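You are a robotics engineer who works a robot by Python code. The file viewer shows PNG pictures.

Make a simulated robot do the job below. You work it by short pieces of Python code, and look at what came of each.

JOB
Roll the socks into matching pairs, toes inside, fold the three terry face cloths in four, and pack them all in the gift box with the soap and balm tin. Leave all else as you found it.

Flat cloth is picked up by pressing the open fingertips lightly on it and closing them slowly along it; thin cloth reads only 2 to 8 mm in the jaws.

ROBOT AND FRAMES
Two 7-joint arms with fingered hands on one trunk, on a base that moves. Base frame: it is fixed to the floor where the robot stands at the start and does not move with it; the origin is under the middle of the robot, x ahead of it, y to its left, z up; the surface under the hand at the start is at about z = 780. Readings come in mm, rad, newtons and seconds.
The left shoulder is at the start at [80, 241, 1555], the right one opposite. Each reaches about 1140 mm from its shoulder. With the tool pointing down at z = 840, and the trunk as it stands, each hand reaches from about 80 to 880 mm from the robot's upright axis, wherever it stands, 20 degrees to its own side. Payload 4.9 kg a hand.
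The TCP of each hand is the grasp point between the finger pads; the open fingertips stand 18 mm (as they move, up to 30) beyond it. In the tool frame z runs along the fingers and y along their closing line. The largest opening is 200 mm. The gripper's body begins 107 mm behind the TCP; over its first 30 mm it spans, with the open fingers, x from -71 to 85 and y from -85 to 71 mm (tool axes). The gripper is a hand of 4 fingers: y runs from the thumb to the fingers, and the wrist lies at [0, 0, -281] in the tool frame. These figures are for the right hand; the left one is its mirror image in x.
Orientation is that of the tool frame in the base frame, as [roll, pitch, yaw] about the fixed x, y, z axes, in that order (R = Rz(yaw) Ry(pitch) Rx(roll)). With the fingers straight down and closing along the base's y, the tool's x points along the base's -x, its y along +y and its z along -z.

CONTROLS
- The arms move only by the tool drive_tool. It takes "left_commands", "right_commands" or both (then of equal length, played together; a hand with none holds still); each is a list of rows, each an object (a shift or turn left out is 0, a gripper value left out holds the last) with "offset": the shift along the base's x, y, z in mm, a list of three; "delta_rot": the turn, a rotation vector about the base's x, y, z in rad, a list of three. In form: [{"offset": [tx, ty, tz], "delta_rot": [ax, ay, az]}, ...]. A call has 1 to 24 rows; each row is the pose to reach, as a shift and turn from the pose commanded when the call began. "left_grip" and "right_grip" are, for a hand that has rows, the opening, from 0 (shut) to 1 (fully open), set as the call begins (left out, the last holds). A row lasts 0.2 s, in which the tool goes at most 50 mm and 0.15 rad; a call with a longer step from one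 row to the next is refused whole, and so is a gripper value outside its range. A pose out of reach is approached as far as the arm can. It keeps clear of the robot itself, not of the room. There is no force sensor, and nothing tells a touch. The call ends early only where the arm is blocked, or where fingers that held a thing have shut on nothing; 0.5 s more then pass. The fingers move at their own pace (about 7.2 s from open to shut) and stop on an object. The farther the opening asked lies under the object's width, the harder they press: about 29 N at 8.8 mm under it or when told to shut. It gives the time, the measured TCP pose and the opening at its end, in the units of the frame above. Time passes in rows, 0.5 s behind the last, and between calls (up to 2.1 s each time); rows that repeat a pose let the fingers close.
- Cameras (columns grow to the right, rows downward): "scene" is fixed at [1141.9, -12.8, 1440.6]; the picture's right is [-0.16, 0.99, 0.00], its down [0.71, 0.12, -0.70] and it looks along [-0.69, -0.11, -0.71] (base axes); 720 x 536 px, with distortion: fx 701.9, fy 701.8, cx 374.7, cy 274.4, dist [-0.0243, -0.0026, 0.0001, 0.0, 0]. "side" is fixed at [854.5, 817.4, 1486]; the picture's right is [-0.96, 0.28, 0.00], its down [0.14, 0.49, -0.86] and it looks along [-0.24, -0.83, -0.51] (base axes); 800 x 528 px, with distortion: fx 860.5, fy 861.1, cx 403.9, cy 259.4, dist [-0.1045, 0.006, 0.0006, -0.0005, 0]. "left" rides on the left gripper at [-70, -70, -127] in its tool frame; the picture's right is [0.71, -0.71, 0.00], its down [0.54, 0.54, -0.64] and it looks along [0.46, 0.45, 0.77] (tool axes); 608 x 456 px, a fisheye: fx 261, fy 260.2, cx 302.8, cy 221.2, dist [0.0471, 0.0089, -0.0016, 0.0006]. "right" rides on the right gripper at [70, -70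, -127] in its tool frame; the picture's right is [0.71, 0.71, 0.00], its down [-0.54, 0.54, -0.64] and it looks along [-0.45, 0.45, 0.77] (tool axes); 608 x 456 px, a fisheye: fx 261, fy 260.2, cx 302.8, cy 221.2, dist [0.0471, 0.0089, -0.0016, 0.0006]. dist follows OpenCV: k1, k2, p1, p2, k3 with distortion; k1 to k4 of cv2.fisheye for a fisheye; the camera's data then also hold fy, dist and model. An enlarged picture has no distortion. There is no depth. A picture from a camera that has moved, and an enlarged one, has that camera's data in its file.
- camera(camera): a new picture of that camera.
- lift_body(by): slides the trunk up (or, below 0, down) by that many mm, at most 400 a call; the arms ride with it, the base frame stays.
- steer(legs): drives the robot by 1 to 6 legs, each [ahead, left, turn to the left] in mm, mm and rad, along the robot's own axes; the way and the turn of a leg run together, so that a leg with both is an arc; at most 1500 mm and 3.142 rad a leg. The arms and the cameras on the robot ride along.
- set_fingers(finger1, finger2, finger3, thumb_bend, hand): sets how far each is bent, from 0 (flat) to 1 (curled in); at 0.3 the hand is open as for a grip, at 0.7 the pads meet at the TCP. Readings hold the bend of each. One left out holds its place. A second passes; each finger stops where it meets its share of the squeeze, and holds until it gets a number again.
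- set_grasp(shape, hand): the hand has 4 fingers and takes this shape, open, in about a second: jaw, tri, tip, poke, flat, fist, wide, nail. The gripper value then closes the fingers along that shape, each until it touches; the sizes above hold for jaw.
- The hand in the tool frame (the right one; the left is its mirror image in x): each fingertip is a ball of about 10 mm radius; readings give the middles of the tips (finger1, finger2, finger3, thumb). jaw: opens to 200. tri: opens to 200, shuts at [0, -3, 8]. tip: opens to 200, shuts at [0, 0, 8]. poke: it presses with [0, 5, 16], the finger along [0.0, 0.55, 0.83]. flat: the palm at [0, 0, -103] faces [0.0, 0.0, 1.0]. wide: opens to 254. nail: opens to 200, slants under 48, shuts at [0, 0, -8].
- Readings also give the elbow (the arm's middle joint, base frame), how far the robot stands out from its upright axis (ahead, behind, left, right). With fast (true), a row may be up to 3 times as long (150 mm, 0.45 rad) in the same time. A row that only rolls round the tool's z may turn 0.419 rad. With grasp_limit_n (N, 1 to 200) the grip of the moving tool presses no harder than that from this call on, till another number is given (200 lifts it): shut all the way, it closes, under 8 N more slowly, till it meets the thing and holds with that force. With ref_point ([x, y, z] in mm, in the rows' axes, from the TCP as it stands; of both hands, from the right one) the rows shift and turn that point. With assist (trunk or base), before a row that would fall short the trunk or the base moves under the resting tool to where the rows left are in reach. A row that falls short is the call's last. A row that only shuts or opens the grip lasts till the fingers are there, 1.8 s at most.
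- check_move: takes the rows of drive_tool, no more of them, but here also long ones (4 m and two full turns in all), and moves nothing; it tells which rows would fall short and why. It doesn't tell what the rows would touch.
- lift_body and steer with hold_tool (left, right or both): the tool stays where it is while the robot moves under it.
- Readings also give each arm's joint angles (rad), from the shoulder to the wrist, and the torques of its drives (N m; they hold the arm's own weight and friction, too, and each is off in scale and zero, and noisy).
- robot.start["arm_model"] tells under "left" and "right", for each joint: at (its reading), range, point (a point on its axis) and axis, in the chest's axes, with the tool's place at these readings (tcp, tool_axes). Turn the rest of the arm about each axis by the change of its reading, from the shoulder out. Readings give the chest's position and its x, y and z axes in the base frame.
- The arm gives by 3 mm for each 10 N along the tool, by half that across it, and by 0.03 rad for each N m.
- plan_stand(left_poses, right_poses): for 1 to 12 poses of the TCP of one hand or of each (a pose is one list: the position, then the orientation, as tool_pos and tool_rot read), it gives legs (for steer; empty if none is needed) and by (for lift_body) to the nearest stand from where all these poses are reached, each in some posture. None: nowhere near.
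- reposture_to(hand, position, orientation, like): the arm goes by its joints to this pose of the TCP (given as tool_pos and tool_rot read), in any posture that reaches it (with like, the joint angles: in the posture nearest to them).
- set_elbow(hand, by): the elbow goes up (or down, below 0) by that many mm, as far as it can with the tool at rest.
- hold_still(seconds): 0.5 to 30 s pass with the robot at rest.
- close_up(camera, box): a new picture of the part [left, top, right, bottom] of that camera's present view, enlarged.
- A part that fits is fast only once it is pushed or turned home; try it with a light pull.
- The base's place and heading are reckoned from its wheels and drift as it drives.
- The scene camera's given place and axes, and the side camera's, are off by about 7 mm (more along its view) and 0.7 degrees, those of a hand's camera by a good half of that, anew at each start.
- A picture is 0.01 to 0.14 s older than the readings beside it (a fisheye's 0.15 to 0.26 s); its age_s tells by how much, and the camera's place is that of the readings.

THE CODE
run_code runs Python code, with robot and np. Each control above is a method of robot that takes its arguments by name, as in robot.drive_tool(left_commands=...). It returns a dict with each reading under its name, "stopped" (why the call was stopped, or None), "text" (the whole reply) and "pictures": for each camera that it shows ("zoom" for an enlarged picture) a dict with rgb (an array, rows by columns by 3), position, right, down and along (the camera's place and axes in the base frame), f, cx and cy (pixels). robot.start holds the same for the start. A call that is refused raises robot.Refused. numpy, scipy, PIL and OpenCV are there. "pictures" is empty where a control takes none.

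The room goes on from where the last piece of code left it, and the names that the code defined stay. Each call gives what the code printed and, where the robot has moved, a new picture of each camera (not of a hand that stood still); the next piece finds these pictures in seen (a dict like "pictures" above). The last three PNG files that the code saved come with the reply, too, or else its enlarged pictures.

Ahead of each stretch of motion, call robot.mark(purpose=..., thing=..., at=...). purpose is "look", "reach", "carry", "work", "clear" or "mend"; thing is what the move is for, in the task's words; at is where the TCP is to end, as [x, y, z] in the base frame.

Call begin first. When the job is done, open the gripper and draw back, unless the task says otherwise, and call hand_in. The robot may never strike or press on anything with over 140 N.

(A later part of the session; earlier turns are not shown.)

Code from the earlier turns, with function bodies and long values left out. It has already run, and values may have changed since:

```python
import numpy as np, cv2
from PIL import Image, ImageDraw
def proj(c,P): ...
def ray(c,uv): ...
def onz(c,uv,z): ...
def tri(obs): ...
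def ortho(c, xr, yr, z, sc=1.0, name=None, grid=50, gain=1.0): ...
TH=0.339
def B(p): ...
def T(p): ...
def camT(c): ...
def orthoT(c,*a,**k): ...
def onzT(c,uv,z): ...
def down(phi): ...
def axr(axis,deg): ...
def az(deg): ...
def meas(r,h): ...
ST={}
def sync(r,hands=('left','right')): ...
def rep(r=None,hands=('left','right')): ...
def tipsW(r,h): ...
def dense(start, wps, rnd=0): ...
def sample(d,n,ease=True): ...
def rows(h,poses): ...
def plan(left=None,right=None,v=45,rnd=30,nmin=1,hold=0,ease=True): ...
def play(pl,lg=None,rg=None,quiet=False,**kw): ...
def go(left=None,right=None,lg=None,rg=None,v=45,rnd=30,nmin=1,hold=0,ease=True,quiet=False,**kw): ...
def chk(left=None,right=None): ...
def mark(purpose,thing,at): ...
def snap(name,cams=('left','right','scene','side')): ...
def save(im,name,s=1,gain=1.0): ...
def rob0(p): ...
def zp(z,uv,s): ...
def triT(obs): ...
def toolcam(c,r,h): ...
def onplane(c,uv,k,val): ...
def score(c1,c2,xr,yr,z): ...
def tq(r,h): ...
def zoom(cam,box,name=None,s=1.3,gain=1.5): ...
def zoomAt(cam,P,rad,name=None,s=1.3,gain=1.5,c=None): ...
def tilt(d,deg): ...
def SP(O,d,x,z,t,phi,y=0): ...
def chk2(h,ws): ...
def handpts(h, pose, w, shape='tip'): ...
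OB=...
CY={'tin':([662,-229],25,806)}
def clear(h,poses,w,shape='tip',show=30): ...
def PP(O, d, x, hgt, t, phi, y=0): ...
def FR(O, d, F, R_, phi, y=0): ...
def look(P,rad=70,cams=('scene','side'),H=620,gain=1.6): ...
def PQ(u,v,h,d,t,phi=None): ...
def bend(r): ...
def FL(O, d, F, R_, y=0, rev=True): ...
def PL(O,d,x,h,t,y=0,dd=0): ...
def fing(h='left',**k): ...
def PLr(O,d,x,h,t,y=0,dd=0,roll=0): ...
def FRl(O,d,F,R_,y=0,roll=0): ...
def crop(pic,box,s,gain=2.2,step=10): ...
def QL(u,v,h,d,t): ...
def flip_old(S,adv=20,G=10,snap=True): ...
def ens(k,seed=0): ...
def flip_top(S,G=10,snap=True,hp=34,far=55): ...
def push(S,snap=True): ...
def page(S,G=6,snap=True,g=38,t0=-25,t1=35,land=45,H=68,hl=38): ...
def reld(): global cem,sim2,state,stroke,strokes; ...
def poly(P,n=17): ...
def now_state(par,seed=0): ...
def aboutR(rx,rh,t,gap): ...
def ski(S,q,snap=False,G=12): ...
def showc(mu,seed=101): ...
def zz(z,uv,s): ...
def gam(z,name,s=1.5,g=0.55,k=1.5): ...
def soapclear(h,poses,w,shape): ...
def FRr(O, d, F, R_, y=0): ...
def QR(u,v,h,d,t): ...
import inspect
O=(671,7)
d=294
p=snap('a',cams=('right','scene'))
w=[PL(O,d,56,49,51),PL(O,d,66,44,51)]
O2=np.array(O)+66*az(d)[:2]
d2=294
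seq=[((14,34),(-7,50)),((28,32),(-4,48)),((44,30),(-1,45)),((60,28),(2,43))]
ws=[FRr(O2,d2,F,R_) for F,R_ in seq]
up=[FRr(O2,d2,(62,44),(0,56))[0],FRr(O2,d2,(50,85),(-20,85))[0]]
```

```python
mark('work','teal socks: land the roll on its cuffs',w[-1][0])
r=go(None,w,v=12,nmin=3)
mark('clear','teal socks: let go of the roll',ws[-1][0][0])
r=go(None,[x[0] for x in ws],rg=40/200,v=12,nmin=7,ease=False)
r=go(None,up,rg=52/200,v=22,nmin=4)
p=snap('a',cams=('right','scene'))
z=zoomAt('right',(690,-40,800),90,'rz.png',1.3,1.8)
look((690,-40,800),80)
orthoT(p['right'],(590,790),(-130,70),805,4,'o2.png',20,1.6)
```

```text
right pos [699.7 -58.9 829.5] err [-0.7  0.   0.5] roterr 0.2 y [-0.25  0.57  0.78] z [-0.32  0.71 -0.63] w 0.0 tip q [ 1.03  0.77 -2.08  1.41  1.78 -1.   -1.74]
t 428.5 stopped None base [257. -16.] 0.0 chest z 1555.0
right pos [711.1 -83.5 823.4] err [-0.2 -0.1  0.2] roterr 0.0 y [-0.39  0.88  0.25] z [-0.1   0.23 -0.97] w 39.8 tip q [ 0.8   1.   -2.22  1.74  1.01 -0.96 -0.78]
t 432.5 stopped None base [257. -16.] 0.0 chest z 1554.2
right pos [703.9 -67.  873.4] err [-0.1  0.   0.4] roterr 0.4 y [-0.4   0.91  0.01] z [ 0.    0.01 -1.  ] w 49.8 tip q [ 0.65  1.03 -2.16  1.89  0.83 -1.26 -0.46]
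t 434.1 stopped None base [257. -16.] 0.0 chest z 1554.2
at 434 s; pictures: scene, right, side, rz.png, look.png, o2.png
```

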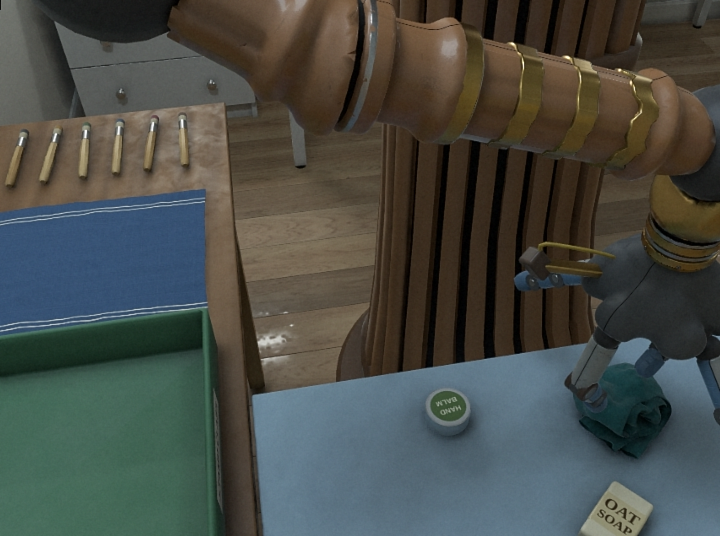

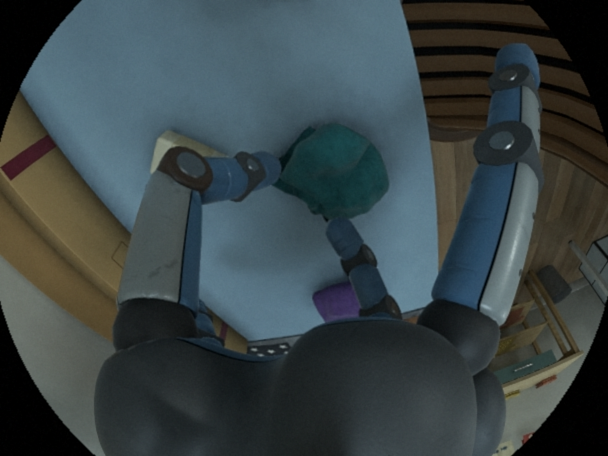

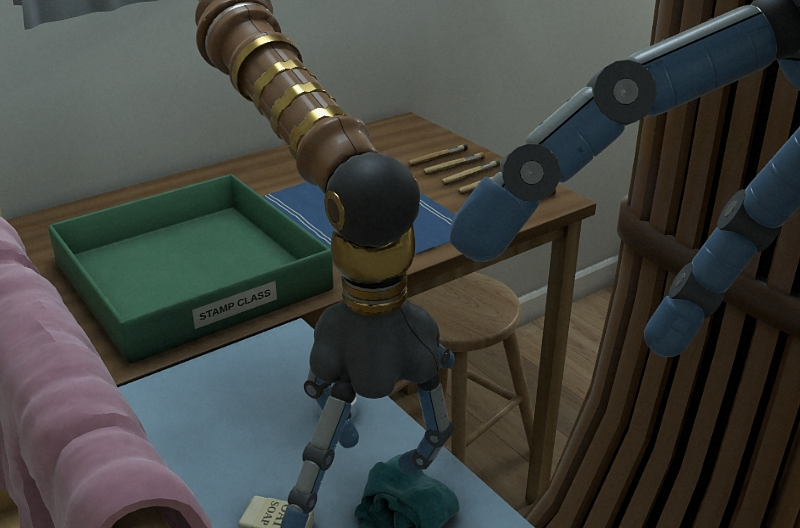

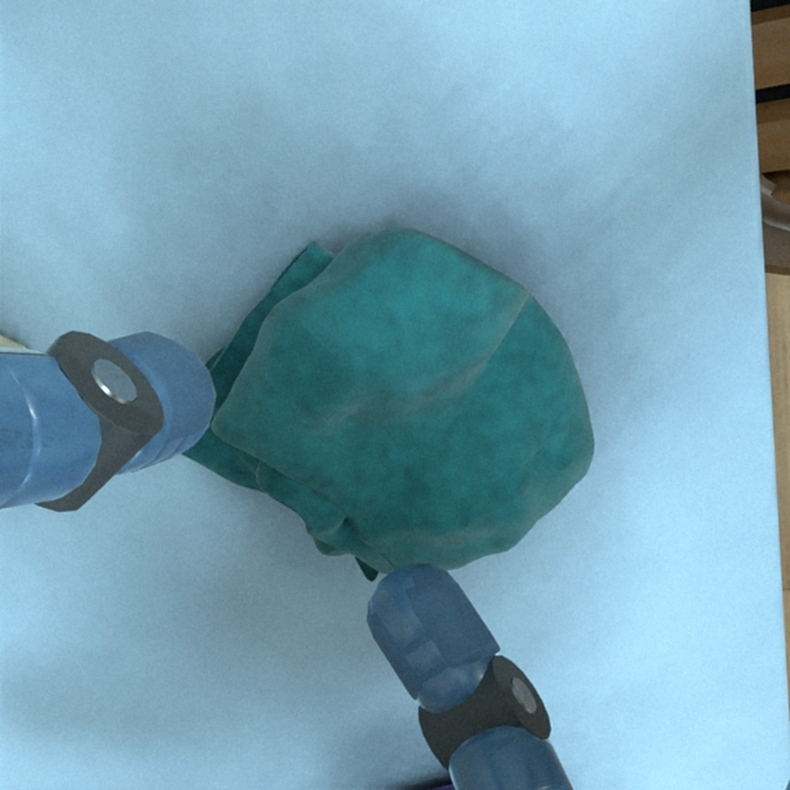

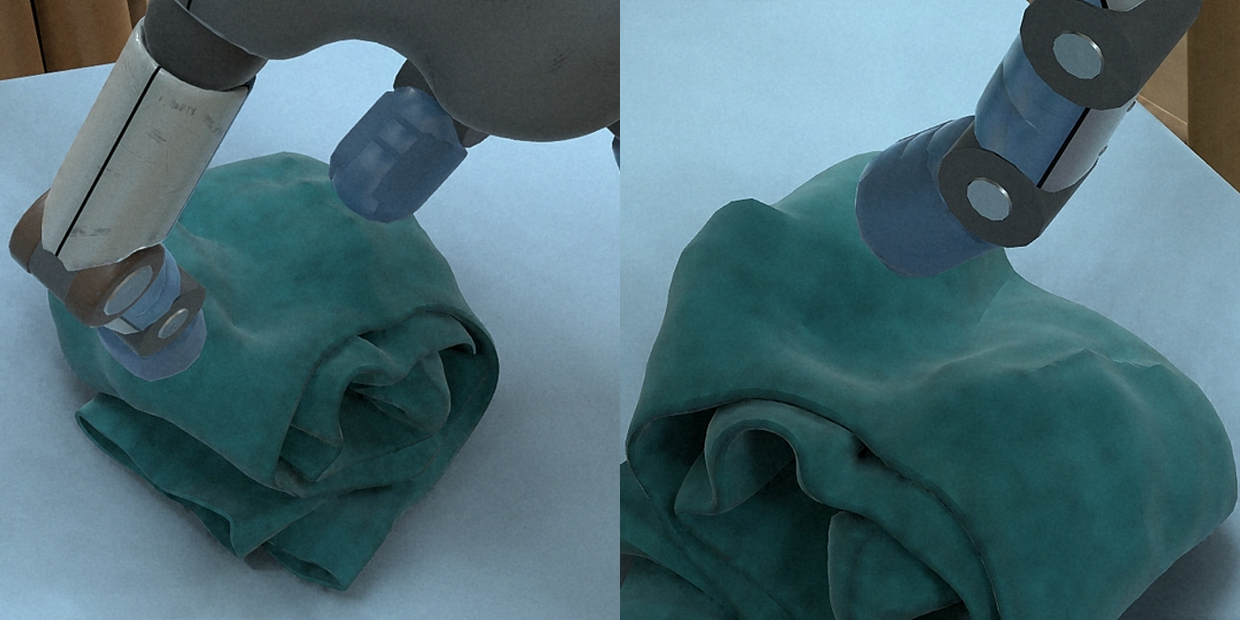

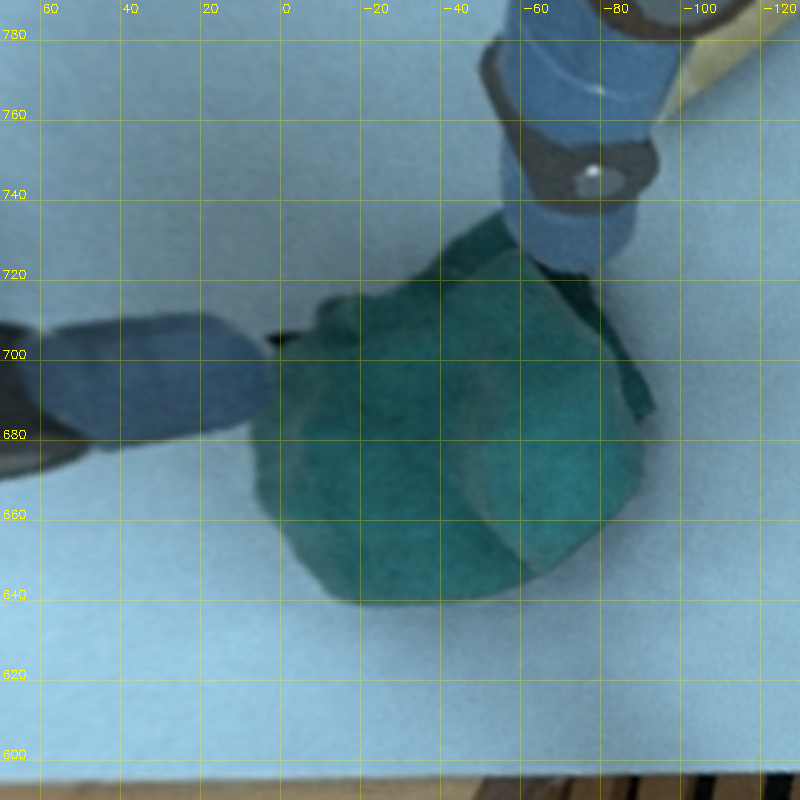

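```python
p=snap('a',cams=('left','side'))
L0=p['left']
print(T(L0['position']), T(p['side']['position']))
Image.fromarray(np.clip(cv2.resize(L0['rgb'],None,fx=2,fy=2,interpolation=cv2.INTER_CUBIC)*1.4,0,255).astype(np.uint8)).save('l.png')
z=zoomAt('left',(1035,150,1260),200,'lz.png',1.3,1.6)
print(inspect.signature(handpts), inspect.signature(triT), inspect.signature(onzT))
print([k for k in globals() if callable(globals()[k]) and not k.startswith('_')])
```

```text
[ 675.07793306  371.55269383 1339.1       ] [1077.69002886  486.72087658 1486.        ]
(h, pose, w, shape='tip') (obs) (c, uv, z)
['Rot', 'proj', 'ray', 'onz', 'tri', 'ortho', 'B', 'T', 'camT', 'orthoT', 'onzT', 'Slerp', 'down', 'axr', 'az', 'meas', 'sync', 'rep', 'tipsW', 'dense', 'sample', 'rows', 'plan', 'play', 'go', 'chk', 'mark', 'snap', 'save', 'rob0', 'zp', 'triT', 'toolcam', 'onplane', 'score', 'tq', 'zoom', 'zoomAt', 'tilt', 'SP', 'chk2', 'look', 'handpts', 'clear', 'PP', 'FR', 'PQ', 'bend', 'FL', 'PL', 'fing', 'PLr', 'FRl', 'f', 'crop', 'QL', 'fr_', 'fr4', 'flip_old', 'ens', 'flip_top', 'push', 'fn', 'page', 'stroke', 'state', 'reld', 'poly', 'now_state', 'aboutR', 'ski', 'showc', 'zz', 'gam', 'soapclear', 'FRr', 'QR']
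at 434 s; pictures: l.png, lz.png
```

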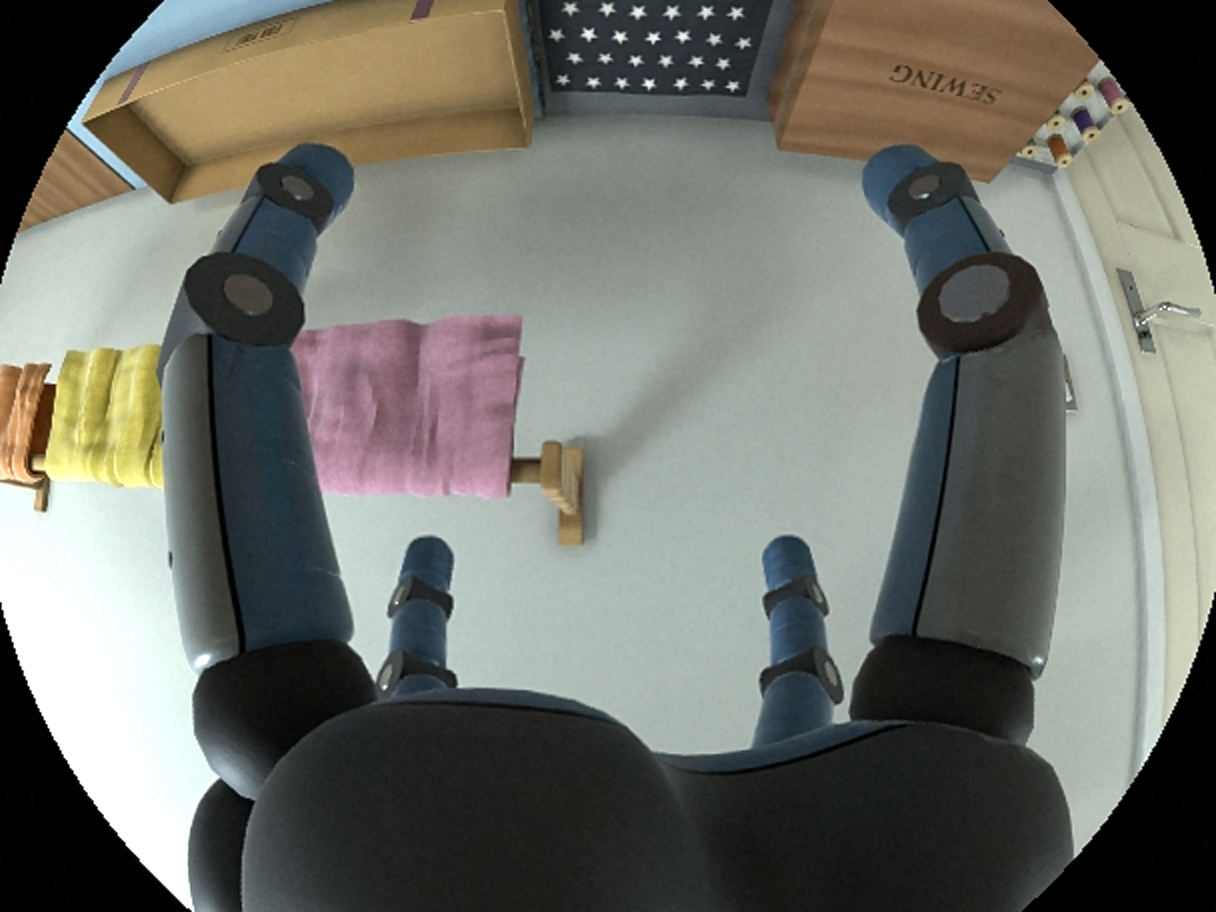

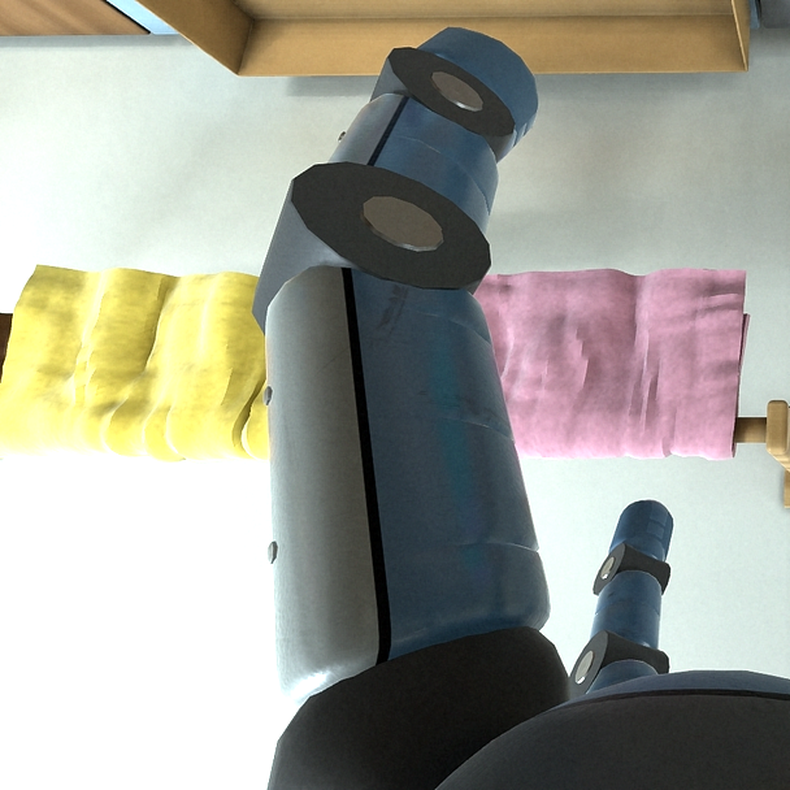

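```python
def orthoU(c,u,vr,zr,s=2,name=None,grid=50,gain=1.4):
    vs=np.arange(vr[1],vr[0],-1/s); zs=np.arange(zr[1],zr[0],-1/s)
    V,Zz=np.meshgrid(vs,zs); P=np.stack([np.full(V.shape,float(u)),V,Zz],-1).reshape(-1,3)
    ct,st=np.cos(TH),np.sin(TH); PB=np.stack([ct*P[:,0]-st*P[:,1],st*P[:,0]+ct*P[:,1],P[:,2]],1)
    uv=np.array(proj(c,PB)).reshape(V.shape+(2,)).astype(np.float32)
    im=cv2.remap(c['rgb'],uv[...,0],uv[...,1],cv2.INTER_CUBIC); im=np.clip(im*gain,0,255).astype(np.uint8).copy()
    if grid:
        for v in range(int(np.ceil(vr[0]/grid)*grid),int(vr[1])+1,grid):
            x=int((vr[1]-v)*s); cv2.line(im,(x,0),(x,im.shape[0]),(0,90,255),1); cv2.putText(im,str(v),(x+2,12),0,0.4,(255,0,0),1)
        for z_ in range(int(np.ceil(zr[0]/grid)*grid),int(zr[1])+1,grid):
            y=int((zr[1]-z_)*s); cv2.line(im,(0,y),(im.shape[1],y),(0,90,255),1); cv2.putText(im,str(z_),(2,y-2),0,0.4,(255,0,0),1)
    if name: Image.fromarray(im).save(name)
    return im
print(B((1,0,0)),np.cos(TH),np.sin(TH))
orthoU(L0,1018,(-650,420),(1100,1400),1.3,'u.png',50,1.2)
z1=zoomAt('left',(1035,310,1260),110,'lz.png',1.3,1.4)
z2=zoomAt('left',(1035,-330,1260),200,'lz2.png',1.3,1.2)
```

```text
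[0.94308768 0.33254417 0.        ] 0.9430876811876123 0.33254417088887966
at 434 s; pictures: u.png, lz.png, lz2.png
```

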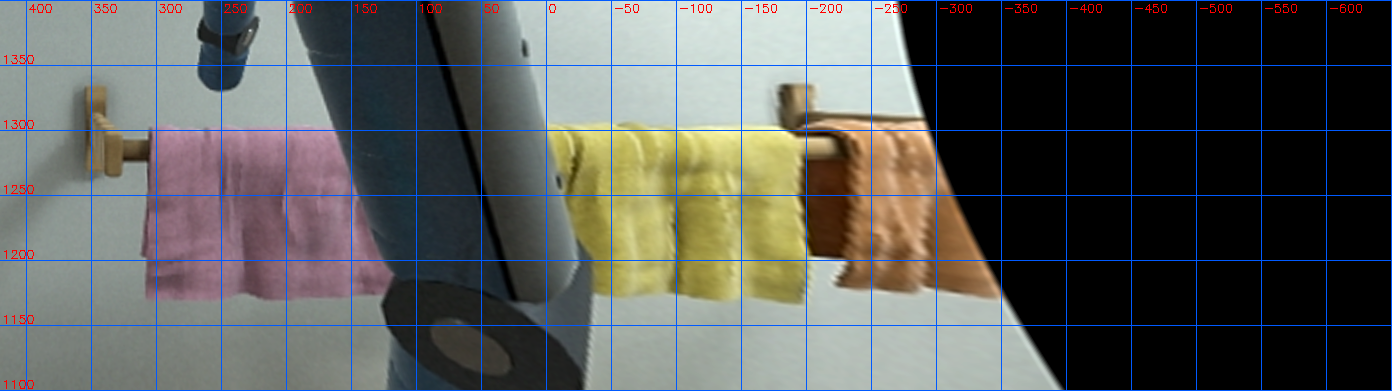

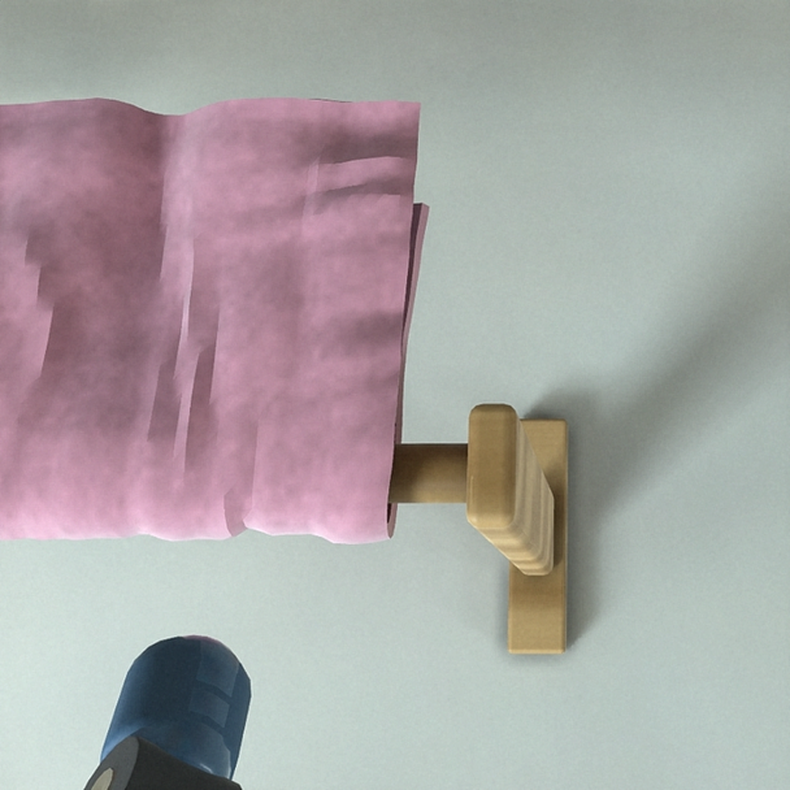

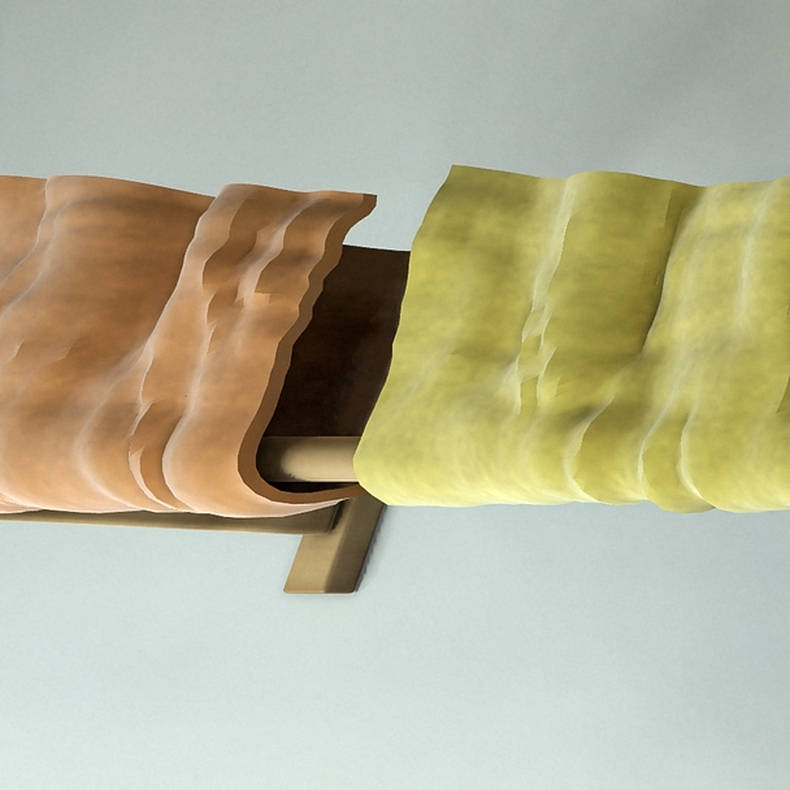

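```python
zs=zoom('side',[0,380,260,528],'sz.png',1.0,1.8)
print(zs['rgb'].shape, z1['rgb'].shape, z2['rgb'].shape)
zs2=zoom('side',[0,170,300,528],'sz2.png',1.0,1.8); print(zs2['rgb'].shape)
print(T(robot.start['pictures']['left']['position']) if 'left' in robot.start['pictures'] else None)
```

```text
(525, 800, 3) (608, 608, 3) (608, 608, 3)
(525, 800, 3)
[ 631.2446771  -99.4782772 1081.8      ]
at 434 s; pictures: sz.png, sz2.png
```

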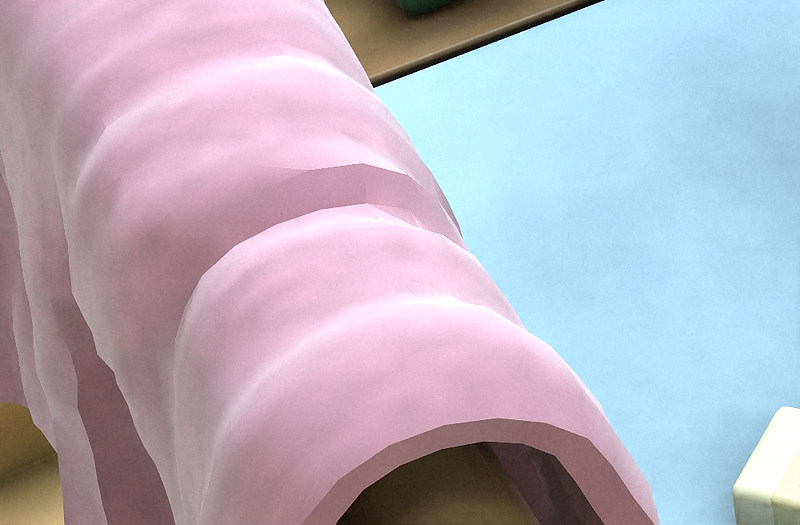

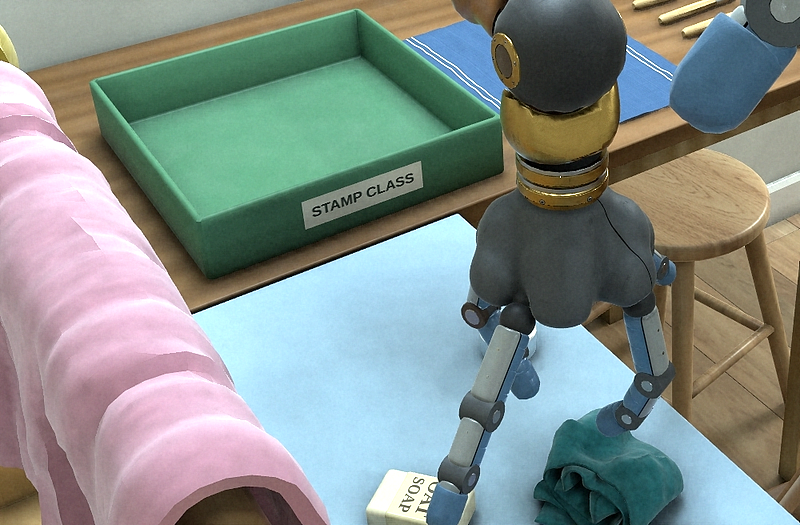

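```python
k=1/1.3
print(triT([(zs,(500,420)),(z1,(390*k,541*k))]))
def onu(c,uv,u):
    o=T(c['position']); a=onzT(c,uv,o[2]-100); dd=np.array(a)-o
    return o+dd*(u-o[0])/dd[0]
def onv(c,uv,v):
    o=T(c['position']); a=onzT(c,uv,o[2]-100); dd=np.array(a)-o
    return o+dd*(v-o[1])/dd[1]
for nm,uv in [('top',(500,420)),('inner top',(490,443)),('back outer',(300,525)),('back inner',(335,525)),('front inner',(603,525)),('front outer',(652,522))]:
    print(nm,onv(zs,uv,303).round(1))
for nm,uv in [('plate tl',(566,420)),('plate tr',(566,653)),('plate l',(510,653))]:
    print(nm,onu(z1,np.array(uv)*k,1188).round(1))
for u in (1035,1045,1055):
  print(u,[onu(z1,np.array(uv)*k,u).round(1) for uv in [(430,444),(430,502),(390,541),(420,102),(428,204)]])
```

```text
(array([1032. ,  303.1, 1302.8]), array([0.1, 0.1]))
top [1032.   303.  1302.5]
inner top [1033.3  303.  1300.3]
back outer [1051.8  303.  1301. ]
back inner [1048.9  303.  1299. ]
front inner [1024.   303.  1282.6]
front outer [1019.   303.  1279.9]
plate tl [1188.   346.3 1235.1]
plate tr [1188.   347.5 1333. ]
plate l [1188.   324.4 1333.1]
1035 [array([1035. ,  313.2, 1273.5]), array([1035. ,  313.8, 1291. ]), array([1035. ,  302.4, 1302.6]), array([1035. ,  306.3, 1162.9]), array([1035. ,  309.9, 1197.3])]
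1045 [array([1045. ,  311.6, 1271.7]), array([1045. ,  312.2, 1289.7]), array([1045. ,  300.5, 1301.6]), array([1045. ,  304.4, 1158. ]), array([1045. ,  308.2, 1193.4])]
1055 [array([1055. ,  310. , 1269.9]), array([1055. ,  310.6, 1288.3]), array([1055. ,  298.6, 1300.6]), array([1055. ,  302.6, 1153.1]), array([1055. ,  306.5, 1189.4])]
at 434 s; pictures: none, as the robot has not moved
```

```python
ps=(np.array([0,0,0.]),down(45))
for w_ in (0,56):
    C,Rr,K=handpts('right',ps,w_,'jaw')
    print(w_,C.shape,set(K.tolist()) if hasattr(K,'tolist') else set(K))
    for lo in range(-20,300,20):
        m=(C[:,2]>=lo)&(C[:,2]<lo+20)
        if m.any(): print(lo,(C[m,0]-Rr[m]).min().round(),(C[m,0]+Rr[m]).max().round(),(C[m,1]-Rr[m]).min().round(),(C[m,1]+Rr[m]).max().round())
print(OB,CY)
print(ST['r'].keys()); print(ST['r']['left'].keys() if 'left' in ST['r'] else '')
```

```text
0 (85, 3) {0.0, 1.0, 2.0, 3.0, 4.0, 5.0}
-20 -21.0 21.0 -21.0 21.0
0 -35.0 35.0 -35.0 35.0
20 -47.0 47.0 -47.0 47.0
40 -55.0 55.0 -55.0 55.0
60 -57.0 57.0 -57.0 57.0
80 -58.0 58.0 -58.0 58.0
100 -60.0 60.0 -60.0 60.0
120 -127.0 61.0 -67.0 67.0
140 -67.0 57.0 -67.0 67.0
180 -45.0 45.0 -45.0 45.0
220 -50.0 50.0 -50.0 50.0
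280 -58.0 58.0 -58.0 58.0
56 (85, 3) {0.0, 1.0, 2.0, 3.0, 4.0, 5.0}
-20 -40.0 40.0 -40.0 40.0
0 -52.0 52.0 -52.0 52.0
20 -60.0 60.0 -60.0 60.0
40 -66.0 66.0 -66.0 66.0
60 -65.0 65.0 -65.0 65.0
80 -63.0 63.0 -63.0 63.0
100 -62.0 62.0 -62.0 62.0
120 -127.0 61.0 -67.0 67.0
140 -67.0 57.0 -67.0 67.0
180 -45.0 45.0 -45.0 45.0
220 -50.0 50.0 -50.0 50.0
280 -58.0 58.0 -58.0 58.0
{'green': ([518, -800, 780], [850, -473, 852]), 'boxF': ([966, -288, 780], [971, 278, 862]), 'boxB': ([1165, -288, 780], [1200, 278, 862]), 'boxR': ([966, -288, 780], [1170, -283, 862]), 'boxL': ([966, 273, 780], [1170, 278, 862]), 'sewing': ([860, 570, 780], [1150, 870, 900]), 'wall': ([1188, -1000, 0], [1300, 1500, 2500]), 'purple': ([676, 125, 780], [778, 222, 828])} {'tin': ([662, -229], 25, 806)}
dict_keys(['stopped', 'text', 'time', 'left_tool_pos', 'left_tool_rot', 'left_gripper_width', 'left_shape', 'left_bend', 'left_fingertips', 'left_joint angles', 'left_joint torques', 'left_elbow', 'right_tool_pos', 'right_tool_rot', 'right_gripper_width', 'right_shape', 'right_bend', 'right_fingertips', 'right_joint angles', 'right_joint torques', 'right_elbow', "right joints allow a turn about the tool's z of", 'trunk travel left (down, up)', 'robot x, y, heading', 'stands out', 'chest position', 'chest axes', 'pictures'])
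at 434 s; pictures: none, as the robot has not moved
```

```python
RU,RZ=1036.,1282.
def RP(h,v,hn,al=18,lean=0):
    n=np.array([-np.sin(np.radians(al)),0,np.cos(np.radians(al))])
    return (np.array([RU,v,RZ])+(hn+8)*n, tilt(180,al)*down(45 if h=='right' else -45))
def hh(pl_,wl,pr_,wr,shape='jaw'):
    A,ra,_=handpts('left',pl_,wl,shape); Bq,rb,_=handpts('right',pr_,wr,shape)
    return round(float((np.linalg.norm(A[:,None]-Bq[None],axis=2)-ra[:,None]-rb[None]).min()),1)
OB['teal']=([638,-92,780],[738,8,832])
wl=[(np.array([920,325,1385.]),tilt(180,28)*down(-45)),RP('left',294,85)]
wr=[(np.array([715,-60,960.]),down(105)),(np.array([800,10,1250.]),tilt(180,14)*down(65)),(np.array([920,65,1385.]),tilt(180,20)*down(47)),RP('right',74,85)]
print(hh(wl[-1],56,wr[-1],56), hh(RP('left',274,28),0,RP('right',94,28),0))
chk2('left',wl); chk2('right',wr)
```

```text
85.7 45.7
left ['every row is in reach']
right ['every row is in reach']
at 434 s; pictures: scene, side
```

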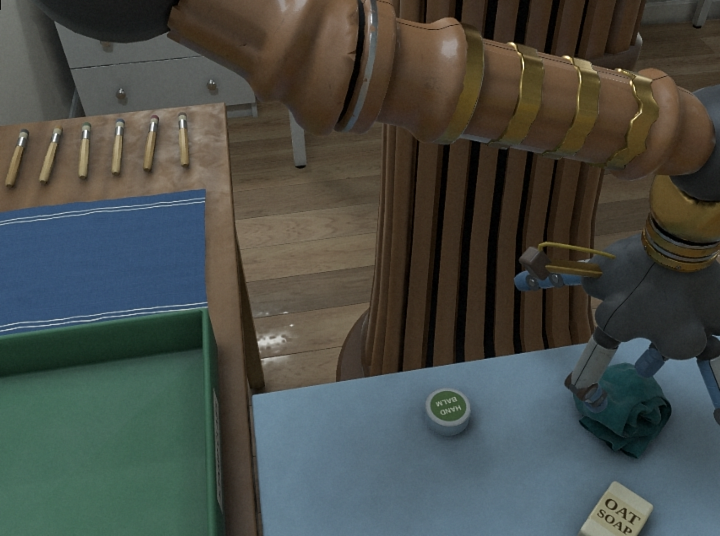

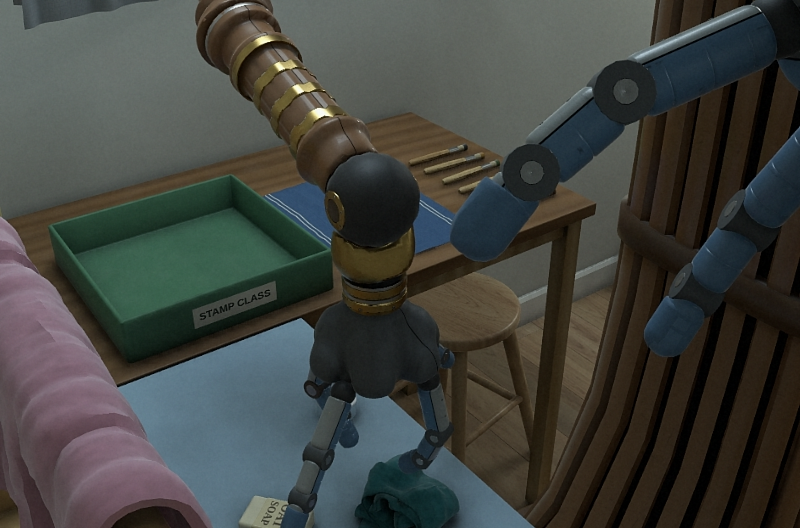

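```python
mark('reach','pink face cloth',wr[-1][0])
r=robot.set_grasp(shape='jaw',hand='right'); ST['r']=r
pl=plan(wl,wr,v=40,rnd=60,nmin=24)
print(len(pl['right']), len(pl['left']))
r=play(pl,lg=56/200,rg=56/200)
p=snap('a',cams=('left','right'))
for h in ('left','right'):
    Image.fromarray(np.clip(cv2.resize(p[h]['rgb'][::-1,::-1],None,fx=1.8,fy=1.8,interpolation=cv2.INTER_CUBIC)*1.2,0,255).astype(np.uint8)).save(h[0]+'.png')
```

```text
24 24
left pos [1007.6  293.7 1370.2] err [ 0.4 -0.3 -0.2] roterr 0.2 y [ 0.67 -0.71  0.22] z [ 0.31  0.   -0.95] w 56.1 jaw q [ 0.96  1.48 -1.3   1.84  1.31 -1.65  0.04]
right pos [1007.9   73.7 1369.9] err [ 0.6 -0.3 -0.5] roterr 0.2 y [0.67 0.71 0.22] z [ 0.31 -0.   -0.95] w 55.9 jaw q [ 0.22  1.56 -1.37  1.56  1.25 -1.69  0.51]
t 440.9 stopped None base [257. -16.] 0.0 chest z 1554.2
at 441 s; pictures: scene, right, left, side, l.png, r.png
```

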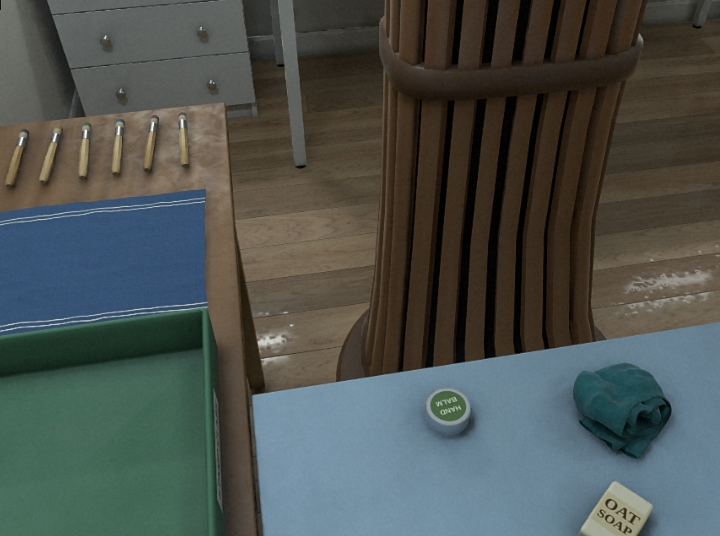

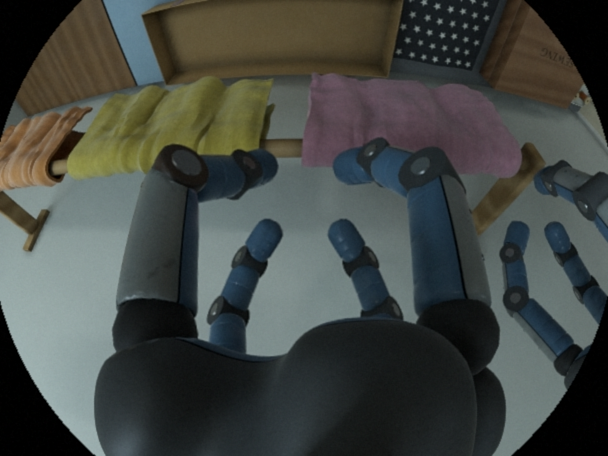

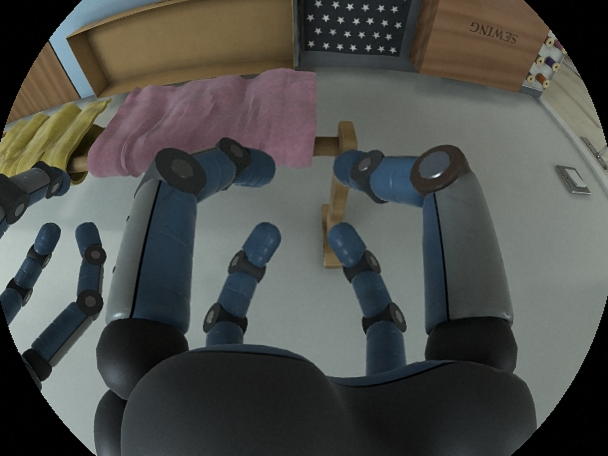

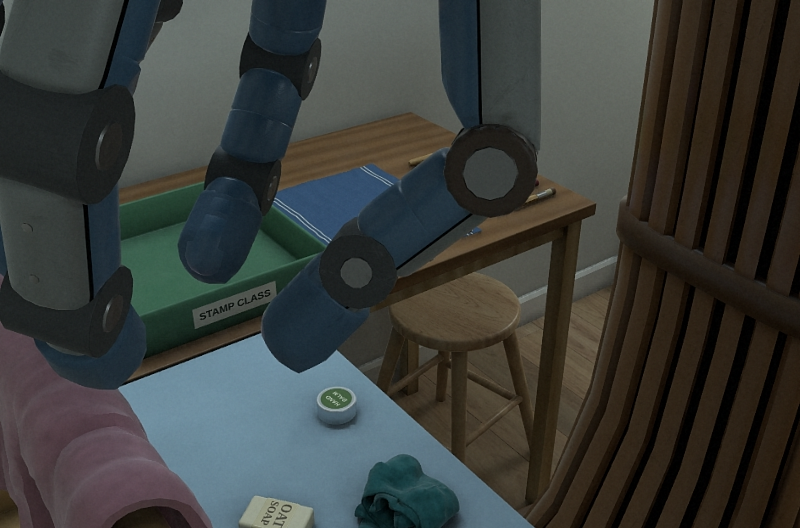

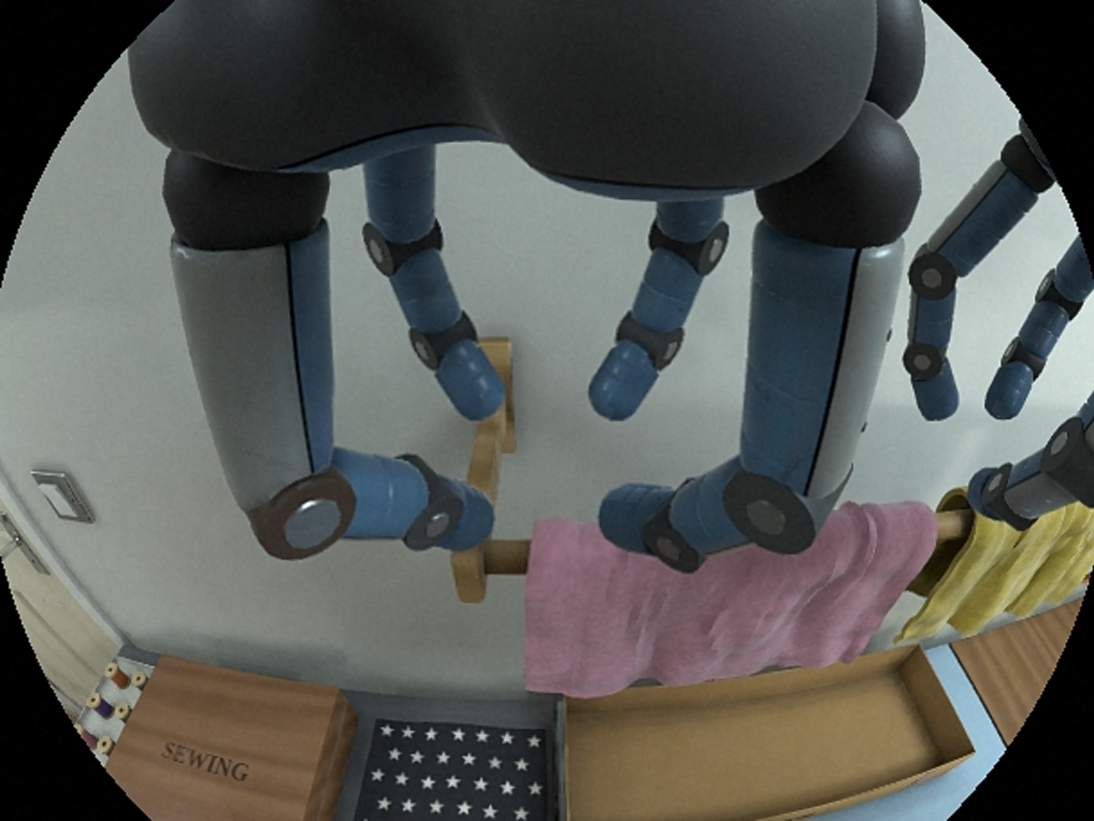

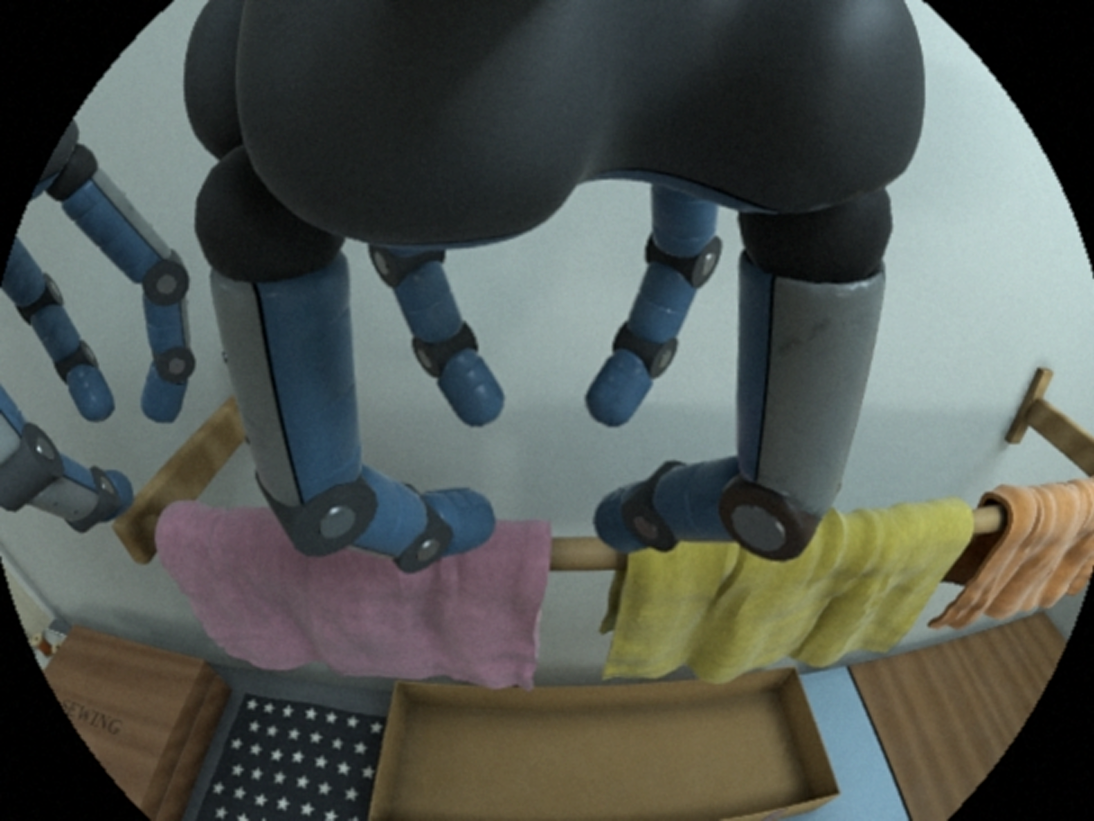

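```python
zl=zoomAt('left',(1030,300,1270),65,'lz.png',1.3,1.5)
zr=zoomAt('right',(1030,65,1270),65,'rz.png',1.3,1.5)
PL1,PR1=p['left'],p['right']
a=orthoU(PR1,1018,(-280,360),(1140,1330),2,None,20,1.2); b=orthoU(PL1,1018,(-280,360),(1140,1330),2,None,20,1.2)
Image.fromarray(np.concatenate([a,b],0)).save('u.png')
print(T(zl['position']),T(zr['position']))
```

```text
[ 875.5968476   294.59124302 1459.2       ] [ 874.69084473   73.4042652  1460.4       ]
at 441 s; pictures: lz.png, rz.png, u.png
```

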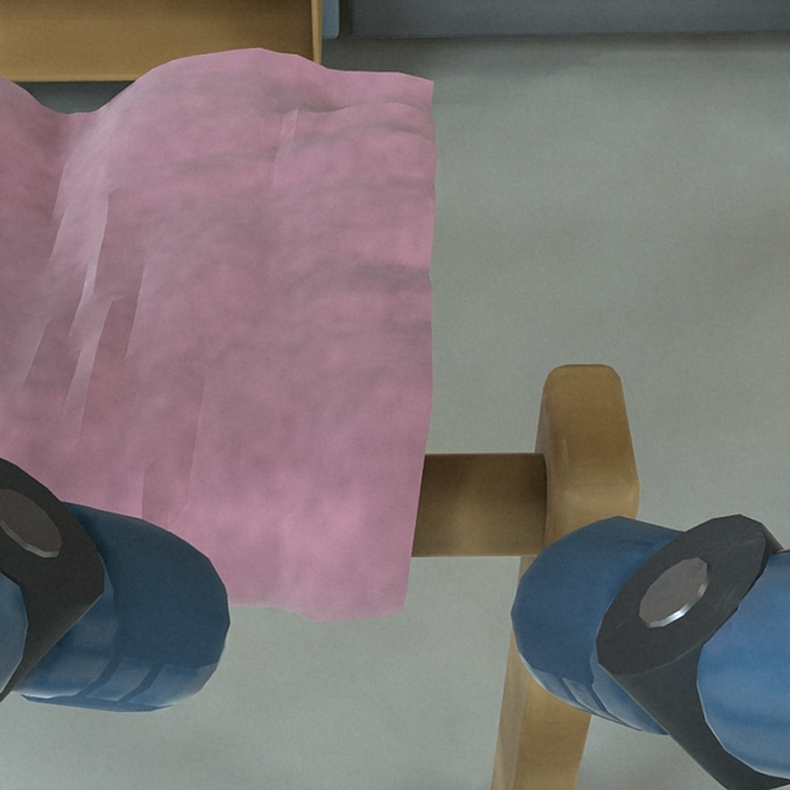

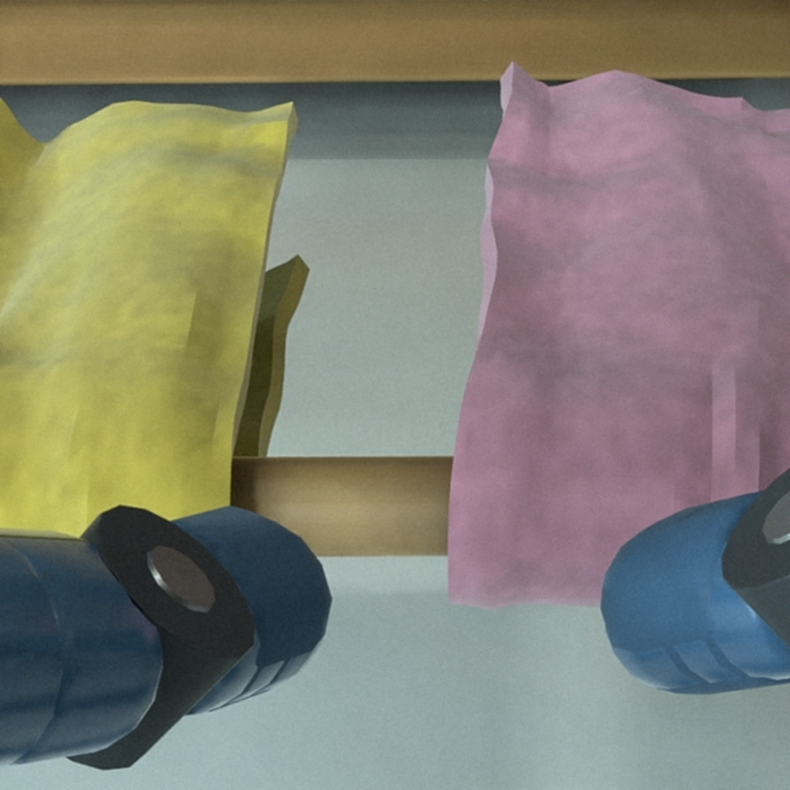

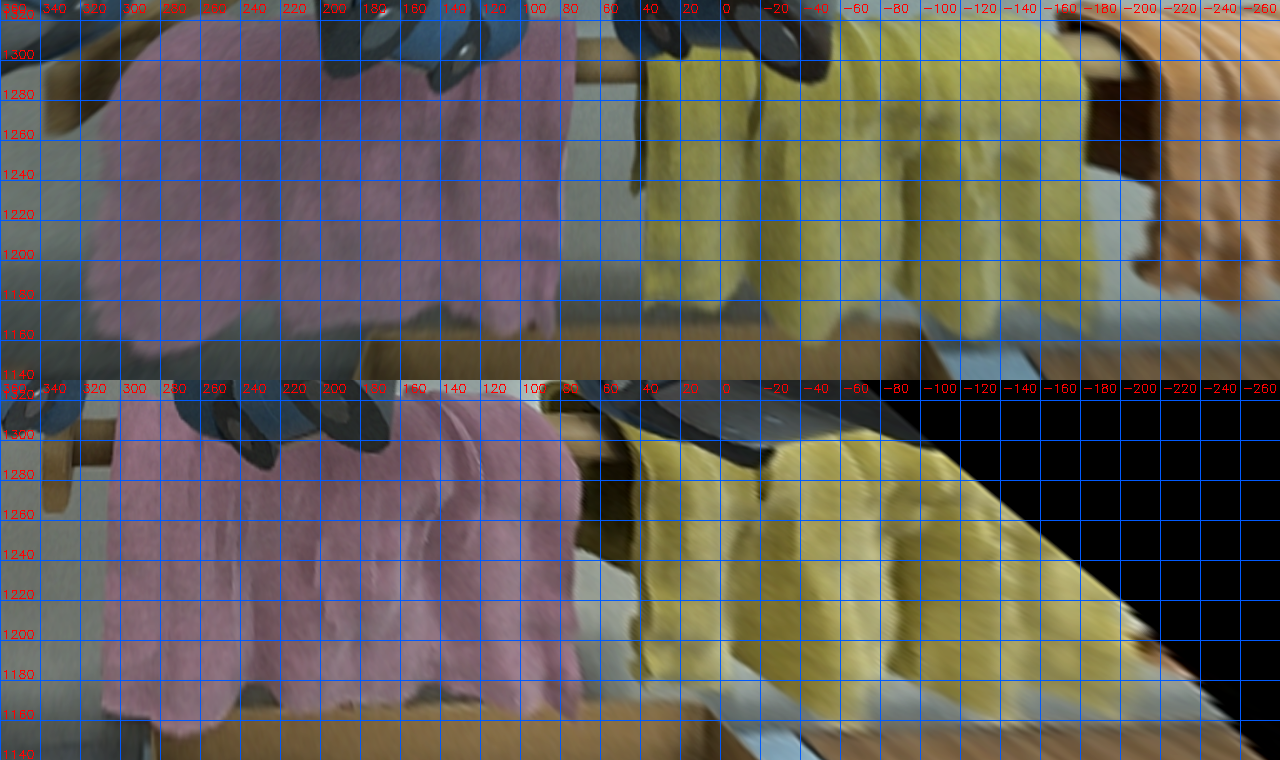

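```python
k=1/1.3
def rayT(c,uv):
    o=T(c['position']); a=np.array(onzT(c,np.array(uv,float),o[2]-100)); d=a-o; return o,d/np.linalg.norm(d)
def line2(c,uv):
    o,d=rayT(c,uv); n=np.array([-d[2],d[0]]); n/=np.linalg.norm(n); return n,n@o[[0,2]]
def isect(ls):
    A=np.array([l[0] for l in ls]); b=np.array([l[1] for l in ls]); return np.linalg.lstsq(A,b,rcond=None)[0]
l0=line2(z1,(430*k,473*k)); l1=line2(zl,(480*k,505*k)); l2=line2(zr,(380*k,506*k))
ax=isect([l0,l1]); print('axis left',ax, 'right',isect([l0,l2]))
for c,uv,nm in [(zl,(480,454),'rod lo'),(zl,(480,556),'rod hi'),(zl,(380,618),'cloth L'),(zl,(250,605),'cloth L2'),(zr,(500,606),'cloth R'),(zr,(380,457),'rod'),(zr,(380,555),'rod')]:
    n,b=line2(c,np.array(uv)*k); print(nm,(n@ax-b).round(1))
for c,uv,nm in [(zl,(415,530),'pink L'),(zl,(404,606),'pink L back'),(zr,(450,520),'pink R'),(zr,(230,500),'yellow L'),(zl,(546,500),'bracket')]:
    print(nm,onu(c,np.array(uv)*k,1032).round(1))
print('pink BL',triT([(z1,(420*k,102*k)),(zl,(433*k,80*k))]))
print('yellow back L', onu(zr,(303*k,258*k),1055), 'yellow front L', onu(zr,(293*k,103*k),1018))
print(tipsW(r,'left'))
```

```text
axis left [1033.52204138 1282.55612387] right [1034.14301924 1282.45816579]
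rod lo 8.7
rod hi -8.9
cloth L -19.9
cloth L2 -17.5
cloth R -17.9
rod 7.9
rod -9.0
pink L [1032.   303.7 1290.5]
pink L back [1032.   301.5 1308.7]
pink R [1032.    72.9 1288.3]
yellow L [1032.    33.8 1283.5]
bracket [1032.   327.2 1283.1]
pink BL (array([1015.6,  309.7, 1172.4]), array([0., 0.]))
yellow back L [1055.           37.33546851 1174.23657741] yellow front L [1018.           39.12880631 1177.23156041]
[[ 984.6  267.1 1354.1]
 [1035.2  266.7 1370.8]
 [1035.3  320.3 1371.1]
 [ 985.   320.  1354.3]]
at 441 s; pictures: none, as the robot has not moved
```

```python
RU,RZ=1034.,1282.5
mark('reach','pink face cloth',RP('right',83,7)[0])
r=go([RP('left',287,45),RP('left',286,7)],[RP('right',82,45),RP('right',83,7)],v=18,nmin=6)
zl=zoomAt('left',(1030,285,1285),65,'lz.png',1.3,1.5)
zr=zoomAt('right',(1030,85,1285),65,'rz.png',1.3,1.5)
print(tipsW(r,'left'),tipsW(r,'right'))
```

```text
left pos [1029.9  285.4 1296.4] err [ 0.6 -0.6 -0.4] roterr 0.2 y [ 0.67 -0.71  0.22] z [ 0.31 -0.   -0.95] w 56.1 jaw q [ 0.93  1.39 -1.39  1.8   1.19 -1.57  0.02]
right pos [1029.    82.6 1296.2] err [-0.3 -0.4 -0.6] roterr 0.2 y [0.67 0.71 0.22] z [ 0.31 -0.   -0.95] w 55.9 jaw q [ 0.19  1.48 -1.44  1.49  1.16 -1.6   0.48]
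t 443.2 stopped None base [257. -16.] 0.0 chest z 1557.6
[[1007.   258.8 1280.3]
 [1057.5  258.4 1297.1]
 [1057.6  312.  1297.3]
 [1007.3  311.7 1280.4]] [[1005.8  109.  1279.8]
 [1056.5  108.9 1296. ]
 [1056.9   55.3 1295.8]
 [1006.4   55.7 1280.3]]
at 443 s; pictures: scene, right, left, side, lz.png, rz.png
```

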